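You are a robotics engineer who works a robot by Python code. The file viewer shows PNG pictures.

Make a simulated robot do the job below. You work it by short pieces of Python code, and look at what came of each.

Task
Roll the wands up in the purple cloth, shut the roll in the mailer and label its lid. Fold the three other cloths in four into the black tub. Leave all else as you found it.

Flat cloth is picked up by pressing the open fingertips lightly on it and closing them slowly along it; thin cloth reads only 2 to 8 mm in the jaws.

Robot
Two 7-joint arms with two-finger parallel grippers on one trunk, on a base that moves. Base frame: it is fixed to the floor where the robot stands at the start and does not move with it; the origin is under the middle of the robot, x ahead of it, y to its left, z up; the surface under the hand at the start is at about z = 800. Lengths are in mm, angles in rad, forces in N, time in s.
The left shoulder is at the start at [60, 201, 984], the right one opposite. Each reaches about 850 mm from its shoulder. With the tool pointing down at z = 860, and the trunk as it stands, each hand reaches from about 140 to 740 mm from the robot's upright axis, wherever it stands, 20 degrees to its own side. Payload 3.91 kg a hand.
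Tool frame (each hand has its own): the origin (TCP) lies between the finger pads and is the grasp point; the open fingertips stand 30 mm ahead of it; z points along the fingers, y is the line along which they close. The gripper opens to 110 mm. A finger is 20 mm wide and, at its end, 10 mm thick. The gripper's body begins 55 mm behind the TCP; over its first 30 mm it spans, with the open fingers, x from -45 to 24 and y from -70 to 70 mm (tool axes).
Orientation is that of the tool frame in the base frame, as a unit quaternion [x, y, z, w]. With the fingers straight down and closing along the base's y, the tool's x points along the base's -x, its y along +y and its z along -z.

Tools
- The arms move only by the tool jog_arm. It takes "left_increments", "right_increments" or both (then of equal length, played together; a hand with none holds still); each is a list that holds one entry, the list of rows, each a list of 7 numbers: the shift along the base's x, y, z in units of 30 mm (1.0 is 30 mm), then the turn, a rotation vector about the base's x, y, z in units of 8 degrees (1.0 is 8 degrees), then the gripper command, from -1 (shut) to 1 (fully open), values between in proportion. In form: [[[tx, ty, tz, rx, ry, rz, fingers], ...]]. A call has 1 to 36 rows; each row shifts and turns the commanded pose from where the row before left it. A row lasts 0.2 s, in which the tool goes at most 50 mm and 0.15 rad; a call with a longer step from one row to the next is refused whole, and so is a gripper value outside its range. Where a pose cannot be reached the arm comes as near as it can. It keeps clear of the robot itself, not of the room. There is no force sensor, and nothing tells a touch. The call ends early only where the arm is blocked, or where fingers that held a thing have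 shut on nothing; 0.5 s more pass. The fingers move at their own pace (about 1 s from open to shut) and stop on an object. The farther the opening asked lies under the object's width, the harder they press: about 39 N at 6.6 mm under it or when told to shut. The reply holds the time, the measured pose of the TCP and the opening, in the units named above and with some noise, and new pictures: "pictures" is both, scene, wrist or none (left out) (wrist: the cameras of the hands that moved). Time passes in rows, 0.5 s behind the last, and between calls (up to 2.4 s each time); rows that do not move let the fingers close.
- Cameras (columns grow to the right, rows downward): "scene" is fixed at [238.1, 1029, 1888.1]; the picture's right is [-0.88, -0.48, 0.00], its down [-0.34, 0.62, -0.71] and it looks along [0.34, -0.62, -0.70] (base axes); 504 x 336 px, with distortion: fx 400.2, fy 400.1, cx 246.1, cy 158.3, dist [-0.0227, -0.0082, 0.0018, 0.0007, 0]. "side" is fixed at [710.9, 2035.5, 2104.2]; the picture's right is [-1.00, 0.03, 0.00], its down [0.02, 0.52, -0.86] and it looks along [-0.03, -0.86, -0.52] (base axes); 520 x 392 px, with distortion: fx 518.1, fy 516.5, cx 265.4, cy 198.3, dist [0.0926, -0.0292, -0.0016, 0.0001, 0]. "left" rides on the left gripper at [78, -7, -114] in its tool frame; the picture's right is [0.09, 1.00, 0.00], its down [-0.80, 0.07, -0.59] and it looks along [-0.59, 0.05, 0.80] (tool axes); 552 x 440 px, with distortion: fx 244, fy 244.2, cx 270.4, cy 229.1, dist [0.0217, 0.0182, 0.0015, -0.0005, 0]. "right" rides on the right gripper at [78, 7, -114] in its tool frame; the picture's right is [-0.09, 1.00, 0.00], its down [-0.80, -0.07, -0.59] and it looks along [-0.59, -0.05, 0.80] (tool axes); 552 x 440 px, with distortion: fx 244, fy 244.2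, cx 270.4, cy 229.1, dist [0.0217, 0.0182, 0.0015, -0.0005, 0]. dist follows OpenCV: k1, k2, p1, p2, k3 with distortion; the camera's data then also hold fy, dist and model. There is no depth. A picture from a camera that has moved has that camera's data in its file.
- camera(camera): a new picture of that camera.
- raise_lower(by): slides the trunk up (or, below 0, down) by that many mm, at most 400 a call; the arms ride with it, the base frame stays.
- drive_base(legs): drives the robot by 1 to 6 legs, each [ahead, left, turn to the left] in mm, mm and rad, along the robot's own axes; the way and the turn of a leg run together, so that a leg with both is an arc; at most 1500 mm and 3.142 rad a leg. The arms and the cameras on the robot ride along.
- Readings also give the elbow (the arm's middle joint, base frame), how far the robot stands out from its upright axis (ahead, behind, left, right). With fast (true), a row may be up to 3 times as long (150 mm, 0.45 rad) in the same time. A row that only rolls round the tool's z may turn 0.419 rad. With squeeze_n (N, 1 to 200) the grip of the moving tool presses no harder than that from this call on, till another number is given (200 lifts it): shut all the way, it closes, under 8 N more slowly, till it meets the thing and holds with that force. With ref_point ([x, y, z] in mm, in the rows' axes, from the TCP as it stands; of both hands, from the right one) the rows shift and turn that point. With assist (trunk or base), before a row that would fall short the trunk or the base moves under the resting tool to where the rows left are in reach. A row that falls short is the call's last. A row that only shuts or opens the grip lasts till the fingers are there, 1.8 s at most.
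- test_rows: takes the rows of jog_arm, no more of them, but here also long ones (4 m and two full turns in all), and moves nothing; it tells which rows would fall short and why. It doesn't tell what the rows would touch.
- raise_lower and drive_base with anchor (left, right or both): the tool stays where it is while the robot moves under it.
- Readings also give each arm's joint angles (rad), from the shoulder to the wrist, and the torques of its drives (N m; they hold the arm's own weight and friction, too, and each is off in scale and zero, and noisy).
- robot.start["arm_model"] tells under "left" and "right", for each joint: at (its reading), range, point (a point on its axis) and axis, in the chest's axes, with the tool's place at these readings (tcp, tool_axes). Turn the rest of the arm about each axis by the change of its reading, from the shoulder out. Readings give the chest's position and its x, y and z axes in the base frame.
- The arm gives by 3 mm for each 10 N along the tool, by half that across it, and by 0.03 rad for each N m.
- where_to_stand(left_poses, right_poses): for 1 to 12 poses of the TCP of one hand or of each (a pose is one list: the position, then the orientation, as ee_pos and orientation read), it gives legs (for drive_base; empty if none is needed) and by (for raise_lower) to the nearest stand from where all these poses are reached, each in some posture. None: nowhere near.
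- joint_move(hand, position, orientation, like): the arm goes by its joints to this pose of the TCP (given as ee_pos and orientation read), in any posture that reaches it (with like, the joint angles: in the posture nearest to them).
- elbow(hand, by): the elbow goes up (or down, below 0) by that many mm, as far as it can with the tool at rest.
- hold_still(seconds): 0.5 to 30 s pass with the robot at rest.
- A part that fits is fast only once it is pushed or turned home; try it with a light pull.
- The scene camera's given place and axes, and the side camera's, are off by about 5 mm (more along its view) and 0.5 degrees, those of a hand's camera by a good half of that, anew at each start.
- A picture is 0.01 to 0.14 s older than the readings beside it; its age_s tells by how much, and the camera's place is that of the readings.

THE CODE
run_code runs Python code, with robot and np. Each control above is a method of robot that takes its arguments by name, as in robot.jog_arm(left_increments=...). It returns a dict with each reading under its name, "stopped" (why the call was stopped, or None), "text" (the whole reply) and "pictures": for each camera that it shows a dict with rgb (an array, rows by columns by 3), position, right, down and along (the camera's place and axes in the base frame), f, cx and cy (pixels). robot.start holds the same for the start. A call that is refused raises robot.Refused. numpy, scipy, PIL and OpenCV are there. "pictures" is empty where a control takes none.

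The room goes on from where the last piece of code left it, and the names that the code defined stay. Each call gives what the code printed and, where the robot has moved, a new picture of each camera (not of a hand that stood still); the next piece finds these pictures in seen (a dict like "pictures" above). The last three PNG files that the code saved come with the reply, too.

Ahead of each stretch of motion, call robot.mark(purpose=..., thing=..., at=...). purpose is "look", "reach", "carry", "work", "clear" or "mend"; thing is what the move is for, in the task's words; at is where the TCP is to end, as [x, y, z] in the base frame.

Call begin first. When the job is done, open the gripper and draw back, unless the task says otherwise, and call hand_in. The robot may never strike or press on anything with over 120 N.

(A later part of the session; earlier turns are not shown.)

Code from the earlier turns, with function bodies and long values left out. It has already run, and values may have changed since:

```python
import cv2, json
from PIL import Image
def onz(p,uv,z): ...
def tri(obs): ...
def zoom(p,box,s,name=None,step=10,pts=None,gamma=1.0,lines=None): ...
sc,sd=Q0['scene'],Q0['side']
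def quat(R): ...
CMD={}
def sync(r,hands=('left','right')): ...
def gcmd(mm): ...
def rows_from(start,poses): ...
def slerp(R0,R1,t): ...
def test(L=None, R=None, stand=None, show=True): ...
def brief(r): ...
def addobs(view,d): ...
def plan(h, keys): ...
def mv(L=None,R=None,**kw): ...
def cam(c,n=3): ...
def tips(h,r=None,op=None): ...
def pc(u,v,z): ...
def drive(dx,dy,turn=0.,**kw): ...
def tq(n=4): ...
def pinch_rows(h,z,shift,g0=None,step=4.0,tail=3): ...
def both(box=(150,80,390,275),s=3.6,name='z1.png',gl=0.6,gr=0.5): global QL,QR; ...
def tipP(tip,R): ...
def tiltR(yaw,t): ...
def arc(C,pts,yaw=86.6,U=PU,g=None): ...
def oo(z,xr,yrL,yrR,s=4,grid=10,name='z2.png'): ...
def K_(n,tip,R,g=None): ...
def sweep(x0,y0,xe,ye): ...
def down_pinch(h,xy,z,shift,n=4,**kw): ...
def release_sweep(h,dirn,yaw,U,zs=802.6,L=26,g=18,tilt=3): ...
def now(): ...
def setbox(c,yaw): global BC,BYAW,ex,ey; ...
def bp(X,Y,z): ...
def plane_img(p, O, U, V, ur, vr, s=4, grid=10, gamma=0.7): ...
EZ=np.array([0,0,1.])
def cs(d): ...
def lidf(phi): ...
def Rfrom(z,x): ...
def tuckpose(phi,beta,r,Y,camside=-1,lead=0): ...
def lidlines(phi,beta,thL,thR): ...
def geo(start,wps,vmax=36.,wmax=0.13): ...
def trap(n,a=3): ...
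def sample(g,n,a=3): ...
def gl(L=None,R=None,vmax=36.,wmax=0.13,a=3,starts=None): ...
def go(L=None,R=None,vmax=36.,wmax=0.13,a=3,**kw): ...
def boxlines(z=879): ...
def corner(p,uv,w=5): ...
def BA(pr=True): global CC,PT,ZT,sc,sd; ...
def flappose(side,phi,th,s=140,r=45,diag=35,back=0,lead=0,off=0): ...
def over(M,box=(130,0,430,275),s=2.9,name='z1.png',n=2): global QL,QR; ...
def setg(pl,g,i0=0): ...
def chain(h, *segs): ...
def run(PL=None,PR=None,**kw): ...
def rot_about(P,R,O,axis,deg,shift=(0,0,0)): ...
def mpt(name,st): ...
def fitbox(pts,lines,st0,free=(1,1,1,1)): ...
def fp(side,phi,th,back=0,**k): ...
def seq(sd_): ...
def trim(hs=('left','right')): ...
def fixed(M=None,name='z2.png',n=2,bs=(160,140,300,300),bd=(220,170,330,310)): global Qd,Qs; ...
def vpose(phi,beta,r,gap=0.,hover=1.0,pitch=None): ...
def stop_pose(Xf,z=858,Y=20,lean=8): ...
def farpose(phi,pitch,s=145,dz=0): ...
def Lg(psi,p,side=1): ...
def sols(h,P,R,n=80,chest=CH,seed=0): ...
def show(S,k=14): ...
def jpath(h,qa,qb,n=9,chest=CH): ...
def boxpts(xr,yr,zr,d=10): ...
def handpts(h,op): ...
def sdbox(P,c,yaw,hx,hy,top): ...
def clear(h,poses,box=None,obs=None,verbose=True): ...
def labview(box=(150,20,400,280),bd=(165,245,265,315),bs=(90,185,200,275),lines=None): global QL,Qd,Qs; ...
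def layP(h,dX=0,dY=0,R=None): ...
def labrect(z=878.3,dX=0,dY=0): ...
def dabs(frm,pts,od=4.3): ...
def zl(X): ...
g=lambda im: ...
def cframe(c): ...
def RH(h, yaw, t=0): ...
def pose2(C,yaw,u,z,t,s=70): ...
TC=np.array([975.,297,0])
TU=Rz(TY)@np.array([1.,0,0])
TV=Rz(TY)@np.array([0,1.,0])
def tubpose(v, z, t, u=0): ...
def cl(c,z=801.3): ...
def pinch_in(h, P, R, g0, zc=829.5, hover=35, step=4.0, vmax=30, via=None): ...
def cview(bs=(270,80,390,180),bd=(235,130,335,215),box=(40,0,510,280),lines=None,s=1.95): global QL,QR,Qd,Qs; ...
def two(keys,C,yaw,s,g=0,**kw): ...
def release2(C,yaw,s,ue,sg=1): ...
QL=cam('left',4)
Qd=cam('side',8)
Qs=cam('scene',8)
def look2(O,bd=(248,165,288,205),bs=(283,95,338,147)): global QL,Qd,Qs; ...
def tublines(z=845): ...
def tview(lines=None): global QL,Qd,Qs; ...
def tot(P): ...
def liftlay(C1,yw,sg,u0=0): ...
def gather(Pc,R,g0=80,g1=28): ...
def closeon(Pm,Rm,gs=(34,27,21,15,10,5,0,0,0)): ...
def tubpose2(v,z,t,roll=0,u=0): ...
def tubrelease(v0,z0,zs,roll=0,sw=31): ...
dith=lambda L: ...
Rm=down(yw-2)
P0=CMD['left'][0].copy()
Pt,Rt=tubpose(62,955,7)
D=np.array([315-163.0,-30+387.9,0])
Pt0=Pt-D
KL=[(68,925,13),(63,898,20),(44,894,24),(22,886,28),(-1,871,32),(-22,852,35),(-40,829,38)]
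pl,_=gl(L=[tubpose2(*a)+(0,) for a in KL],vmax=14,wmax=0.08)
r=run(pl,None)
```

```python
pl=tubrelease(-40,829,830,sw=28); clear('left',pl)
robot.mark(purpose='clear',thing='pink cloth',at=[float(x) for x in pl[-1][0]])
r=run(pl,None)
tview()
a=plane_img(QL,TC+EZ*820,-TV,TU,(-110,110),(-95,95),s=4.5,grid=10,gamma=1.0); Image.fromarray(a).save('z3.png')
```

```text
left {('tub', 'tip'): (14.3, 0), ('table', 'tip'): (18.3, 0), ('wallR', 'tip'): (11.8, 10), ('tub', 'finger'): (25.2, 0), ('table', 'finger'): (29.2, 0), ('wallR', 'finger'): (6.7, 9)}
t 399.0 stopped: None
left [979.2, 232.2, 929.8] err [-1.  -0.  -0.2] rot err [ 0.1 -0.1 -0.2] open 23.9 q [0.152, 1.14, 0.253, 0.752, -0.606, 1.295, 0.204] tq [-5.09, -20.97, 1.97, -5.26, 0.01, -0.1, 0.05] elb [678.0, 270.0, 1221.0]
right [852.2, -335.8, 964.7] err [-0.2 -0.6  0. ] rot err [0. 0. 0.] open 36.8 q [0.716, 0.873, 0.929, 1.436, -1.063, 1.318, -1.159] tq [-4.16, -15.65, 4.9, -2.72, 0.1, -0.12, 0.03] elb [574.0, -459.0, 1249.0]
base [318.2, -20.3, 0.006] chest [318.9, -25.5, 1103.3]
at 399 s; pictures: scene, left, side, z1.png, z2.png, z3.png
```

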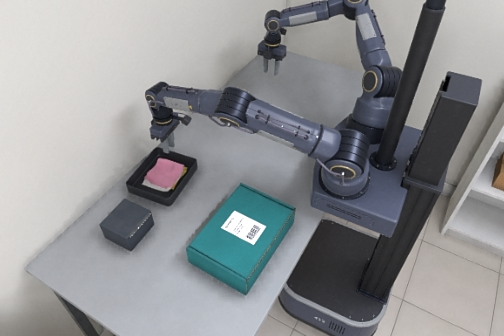

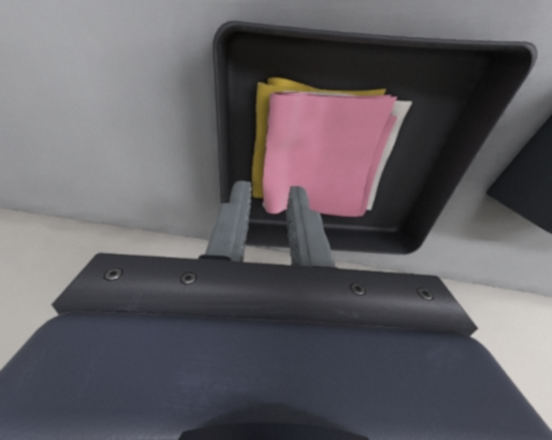

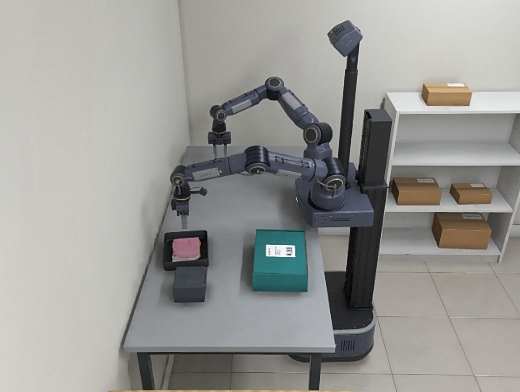

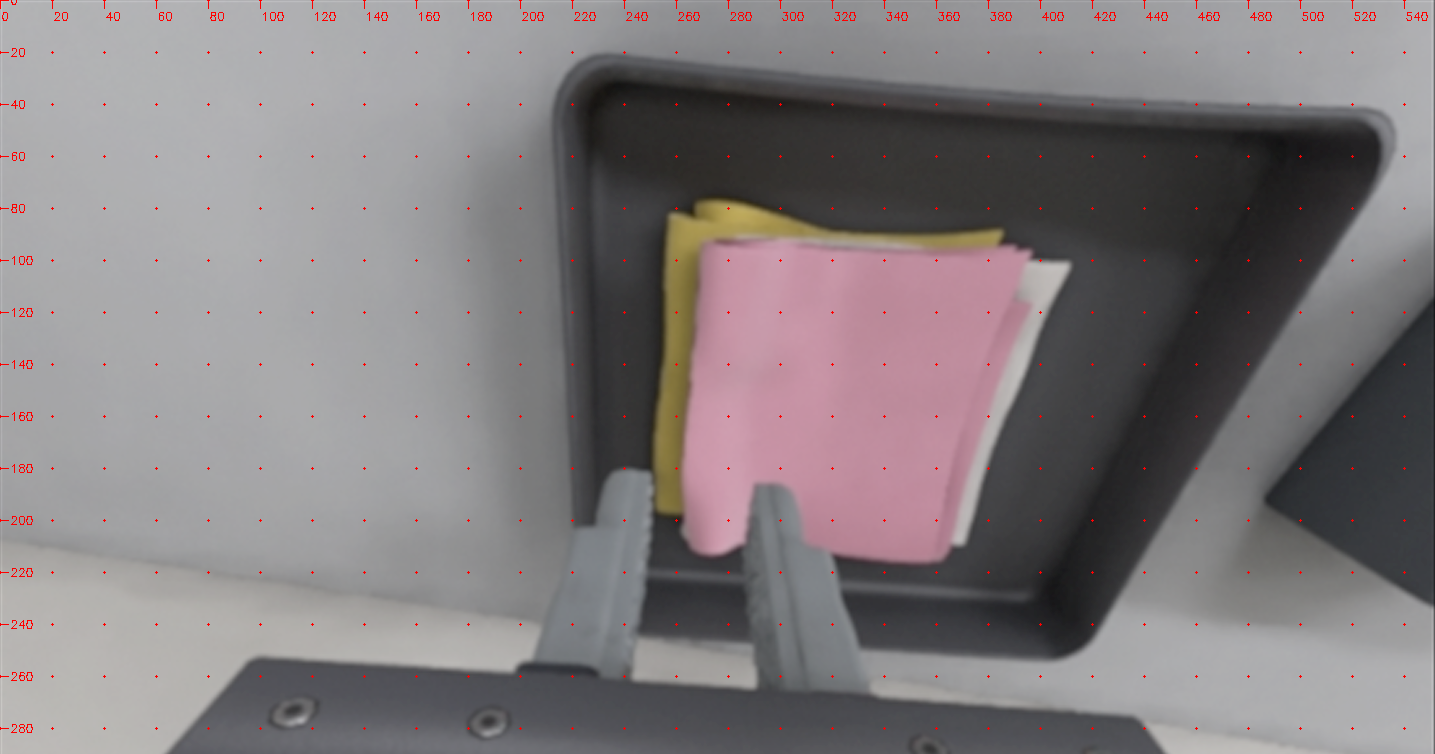

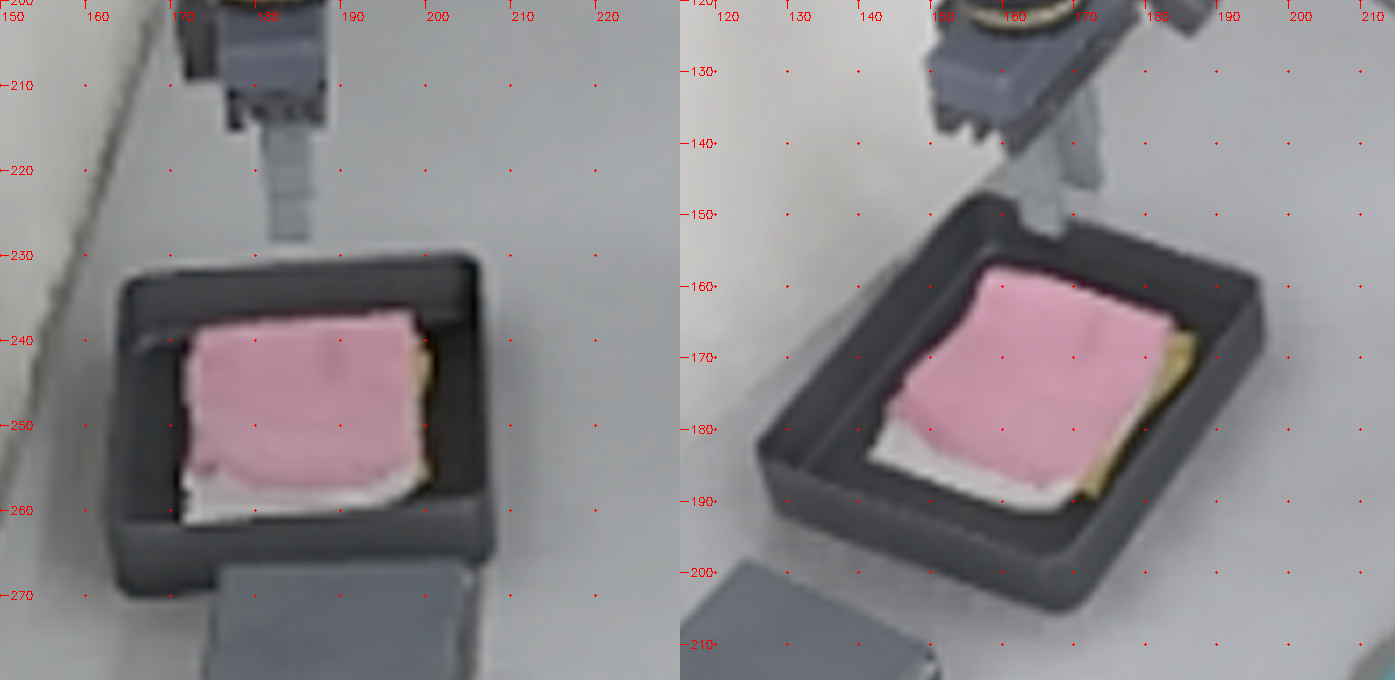

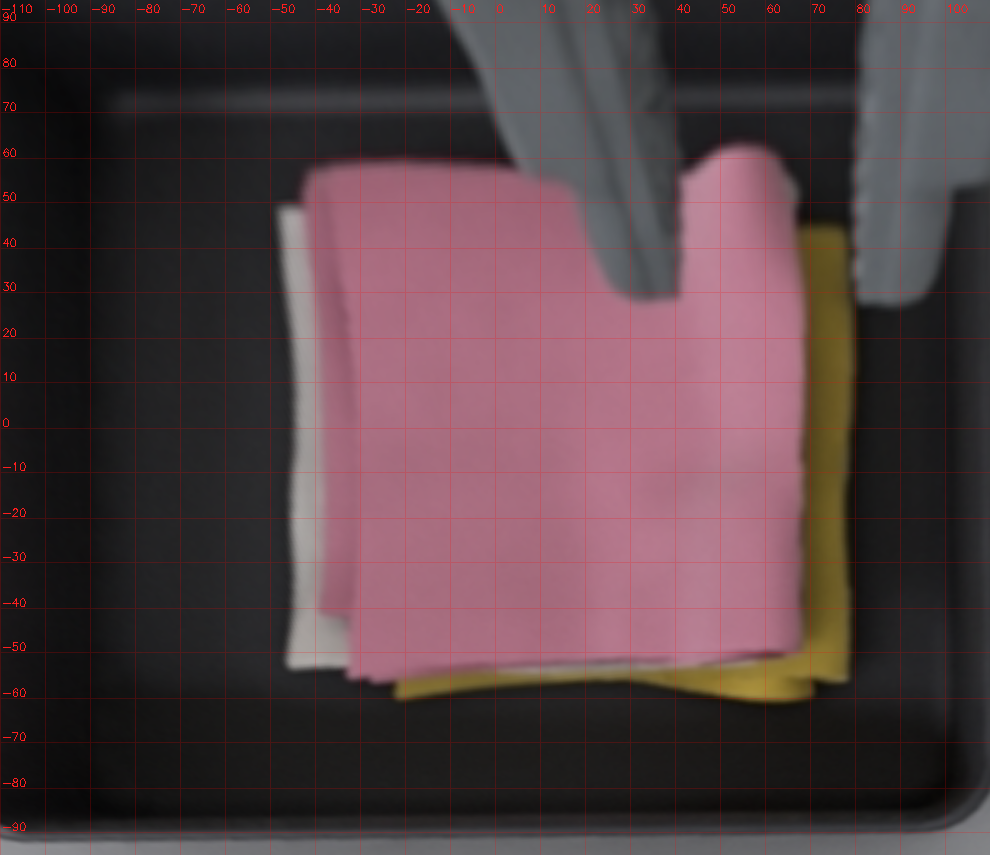

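```python
for nme,o in {'crease near':[(QL,(269.5,92.5)),(Qs,(183.7,164.6)),(Qd,(198.3,236.8))],'crease far':[(QL,(271,211)),(Qs,(157.5,157.3)),(Qd,(173.5,238.3))],'loose far':[(QL,(362,215)),(Qs,(144.5,176))],'loose near':[(QL,(391,94.5)),(Qs,(171,185.5))]}.items():
    X,e=tri(o); print(nme,tot(X),e)
Qd=cam('side',6); Qs=cam('scene',6)
up=lambda im,s:cv2.resize(im,None,fx=s,fy=s,interpolation=cv2.INTER_CUBIC)
Image.fromarray(np.hstack([up(sc['rgb'],1.9),up(Qs['rgb'],1.9)])).save('z1.png')
Image.fromarray(np.hstack([up(sd['rgb'],1.85),up(Qd['rgb'],1.85)])).save('z2.png')
Image.fromarray(np.hstack([zoom(Qs,(175,170,310,305),6,gamma=0.8,lines=None),zoom(Qd,(240,215,330,305),9,gamma=0.8)])).save('z3.png')
```

```text
crease near [-52.6 -67.9 835.6] [1.0, 0.23, 0.29]
crease far [ 49.  -57.3 842.5] [2.85, 0.9, 0.3]
loose far [ 49.7  35.3 832. ] [0.49, 0.14]
loose near [-55.4  28.1 821. ] [2.01, 0.42]
at 399 s; pictures: z1.png, z2.png, z3.png
```

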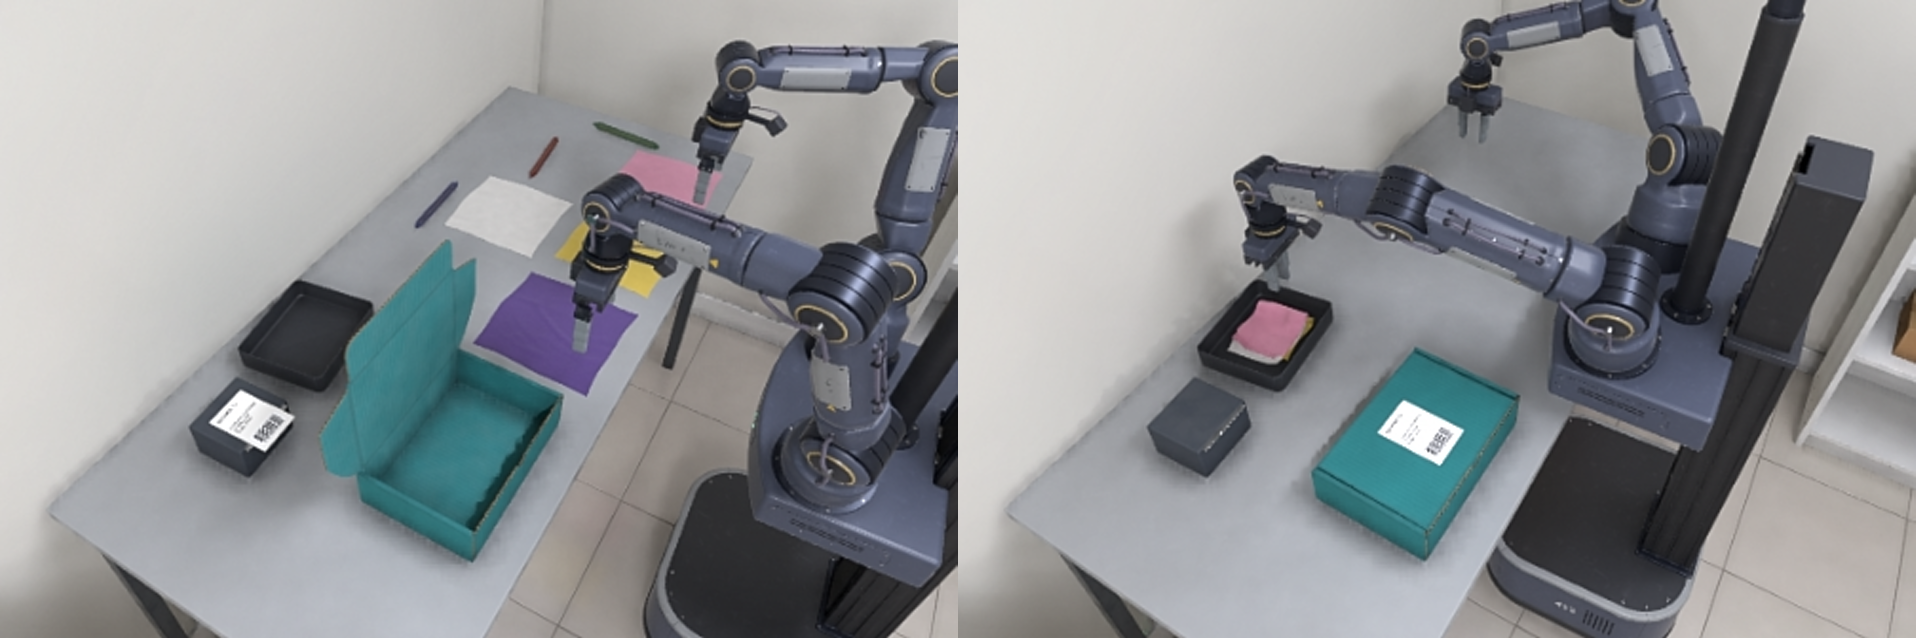

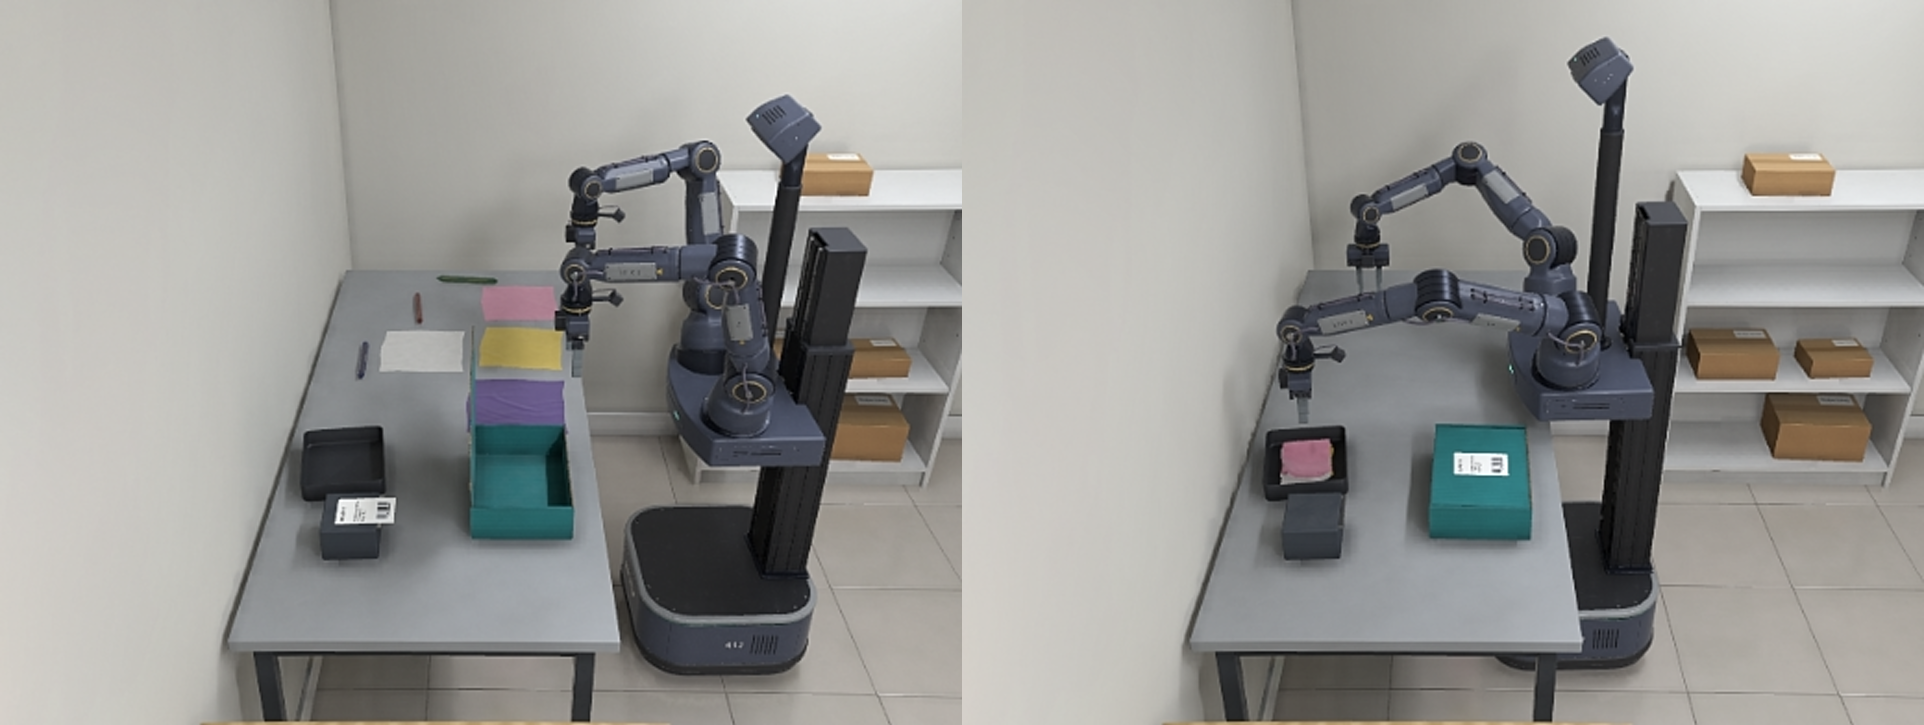

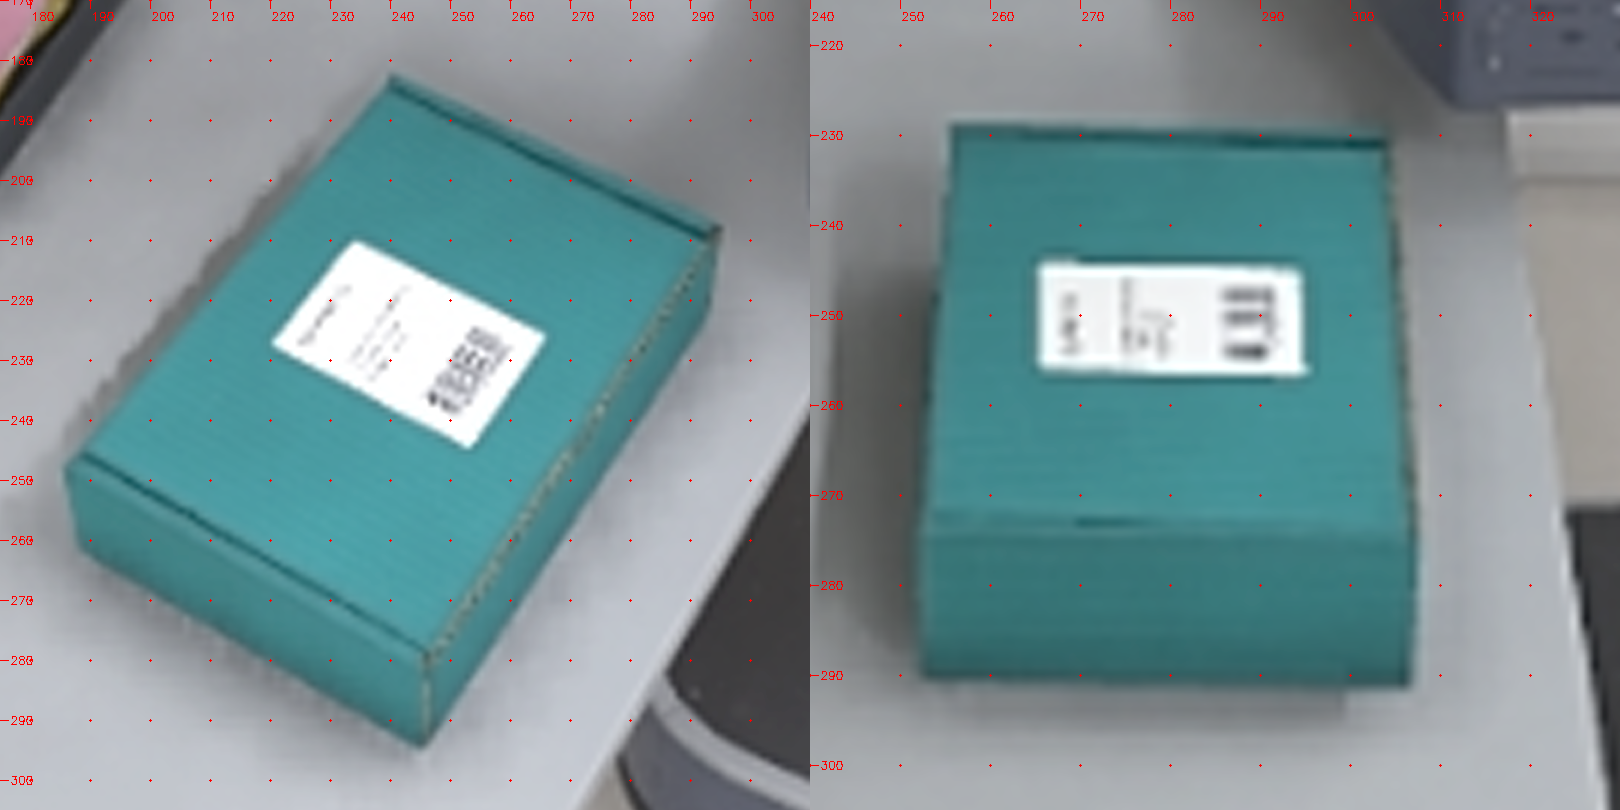

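```python
PL=np.array([790,140,1030.]); PRf=np.array([760,-310,1020.])
robot.mark(purpose='clear',thing='black tub',at=[float(x) for x in PL])
P0=CMD['left'][0]
r=go(L=[(P0+[-35,-18,45],CMD['left'][1],70),(PL,CMD['left'][1],110)],R=[(PRf,CMD['right'][1],110)],vmax=34)
Qd=cam('side',4); Qs=cam('scene',4)
Image.fromarray(np.hstack([zoom(Qs,(85,125,315,305),4,gamma=0.8,step=0),zoom(Qd,(150,200,330,320),6,gamma=0.8,step=0)])).save('z1.png')
```

```text
t 401.6 stopped: None
left [789.3, 140.5, 1030.5] err [-0.7  0.5  0.5] rot err [ 0.2  0.  -0.2] open 109.4 q [0.031, 0.534, 0.311, 1.677, -0.562, 1.112, 0.611] tq [-3.69, -12.89, 2.45, -5.18, 0.1, 0.04, -0.03] elb [546.0, 283.0, 1375.0]
right [759.8, -310.5, 1020.0] err [-0.2 -0.5  0. ] rot err [-0.1 -0.1  0. ] open 108.5 q [0.878, 0.592, 1.073, 1.784, -0.915, 1.274, -1.061] tq [-3.14, -12.25, 4.41, -3.62, 0.13, -0.07, -0.01] elb [499.0, -458.0, 1317.0]
base [318.2, -20.3, 0.006] chest [317.9, -25.6, 1103.1]
at 402 s; pictures: scene, right, left, side, z1.png
```

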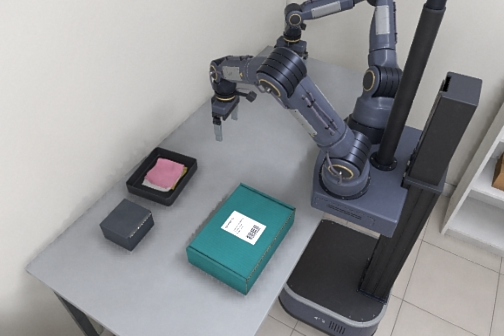

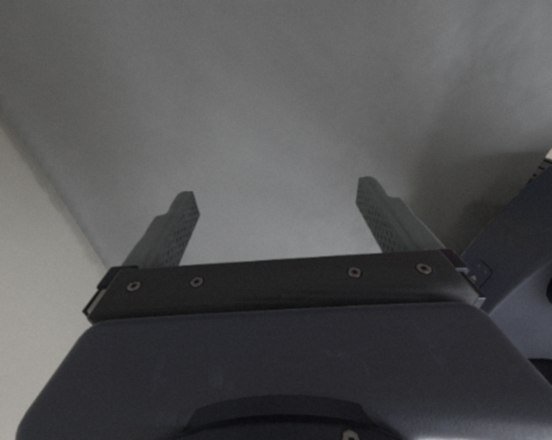

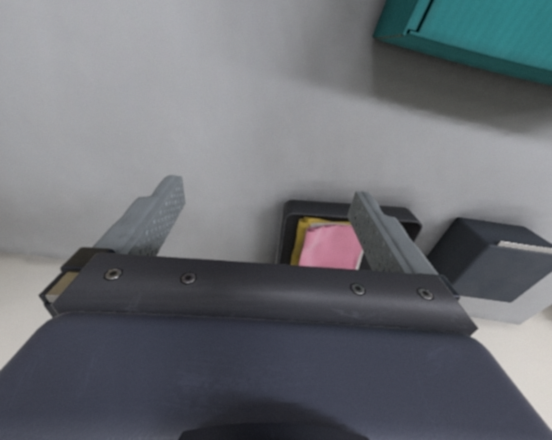

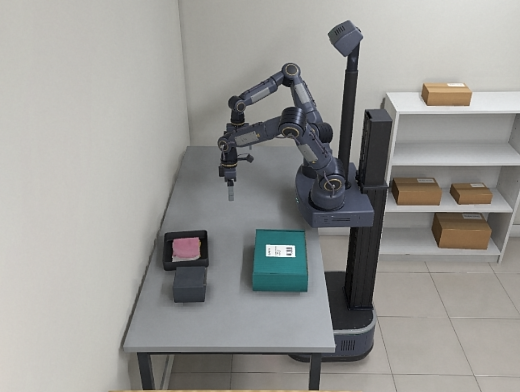

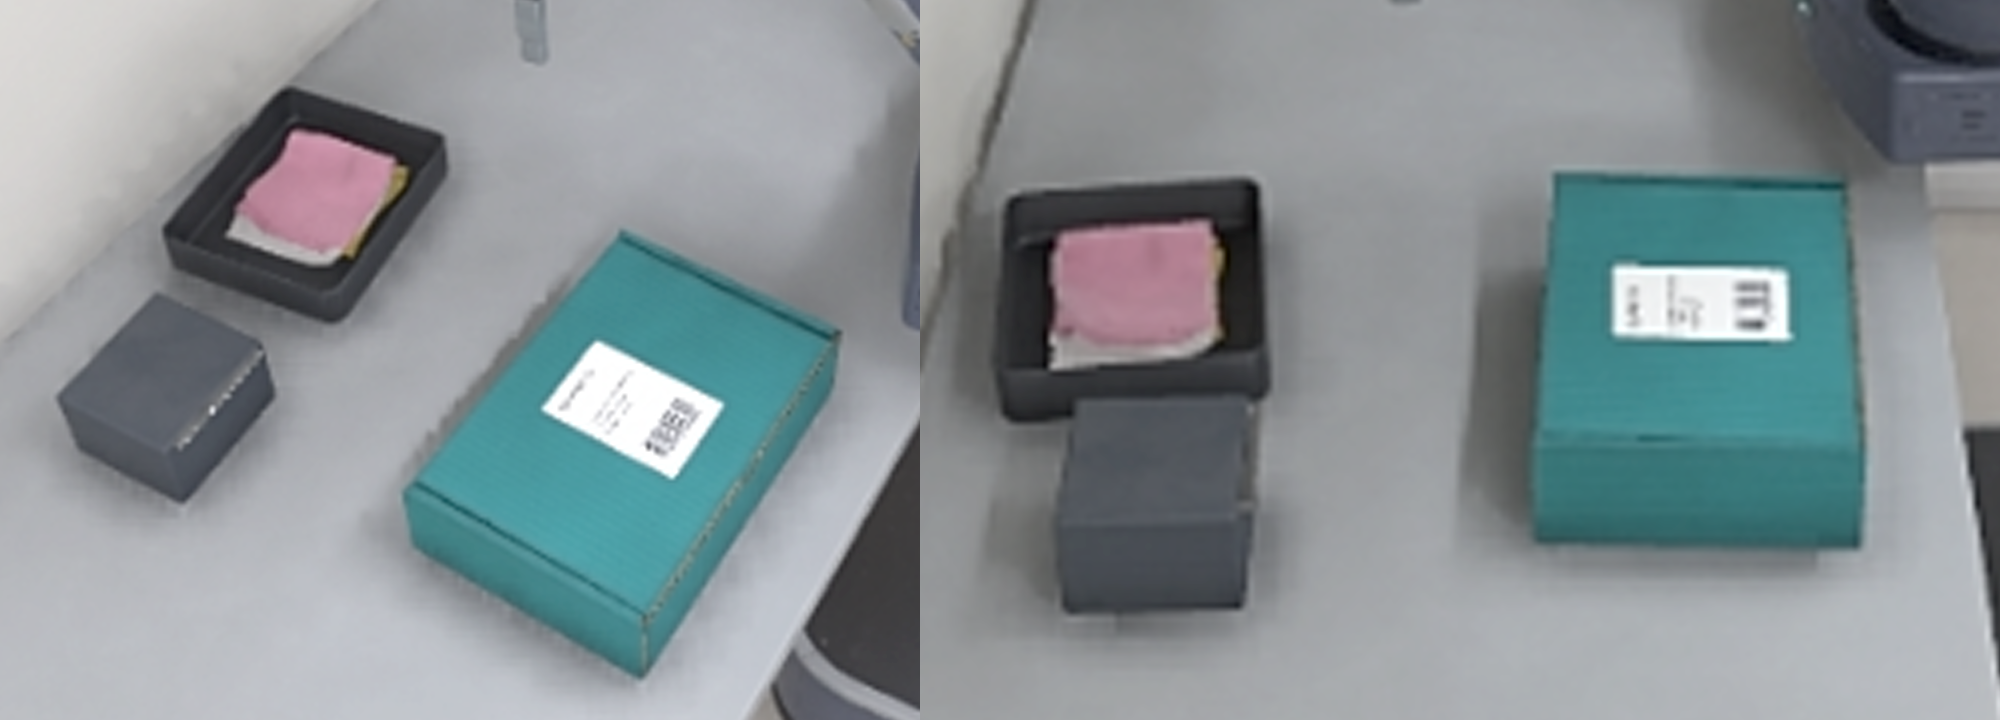

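Request:
hand_in()

```text
Handed in.
```

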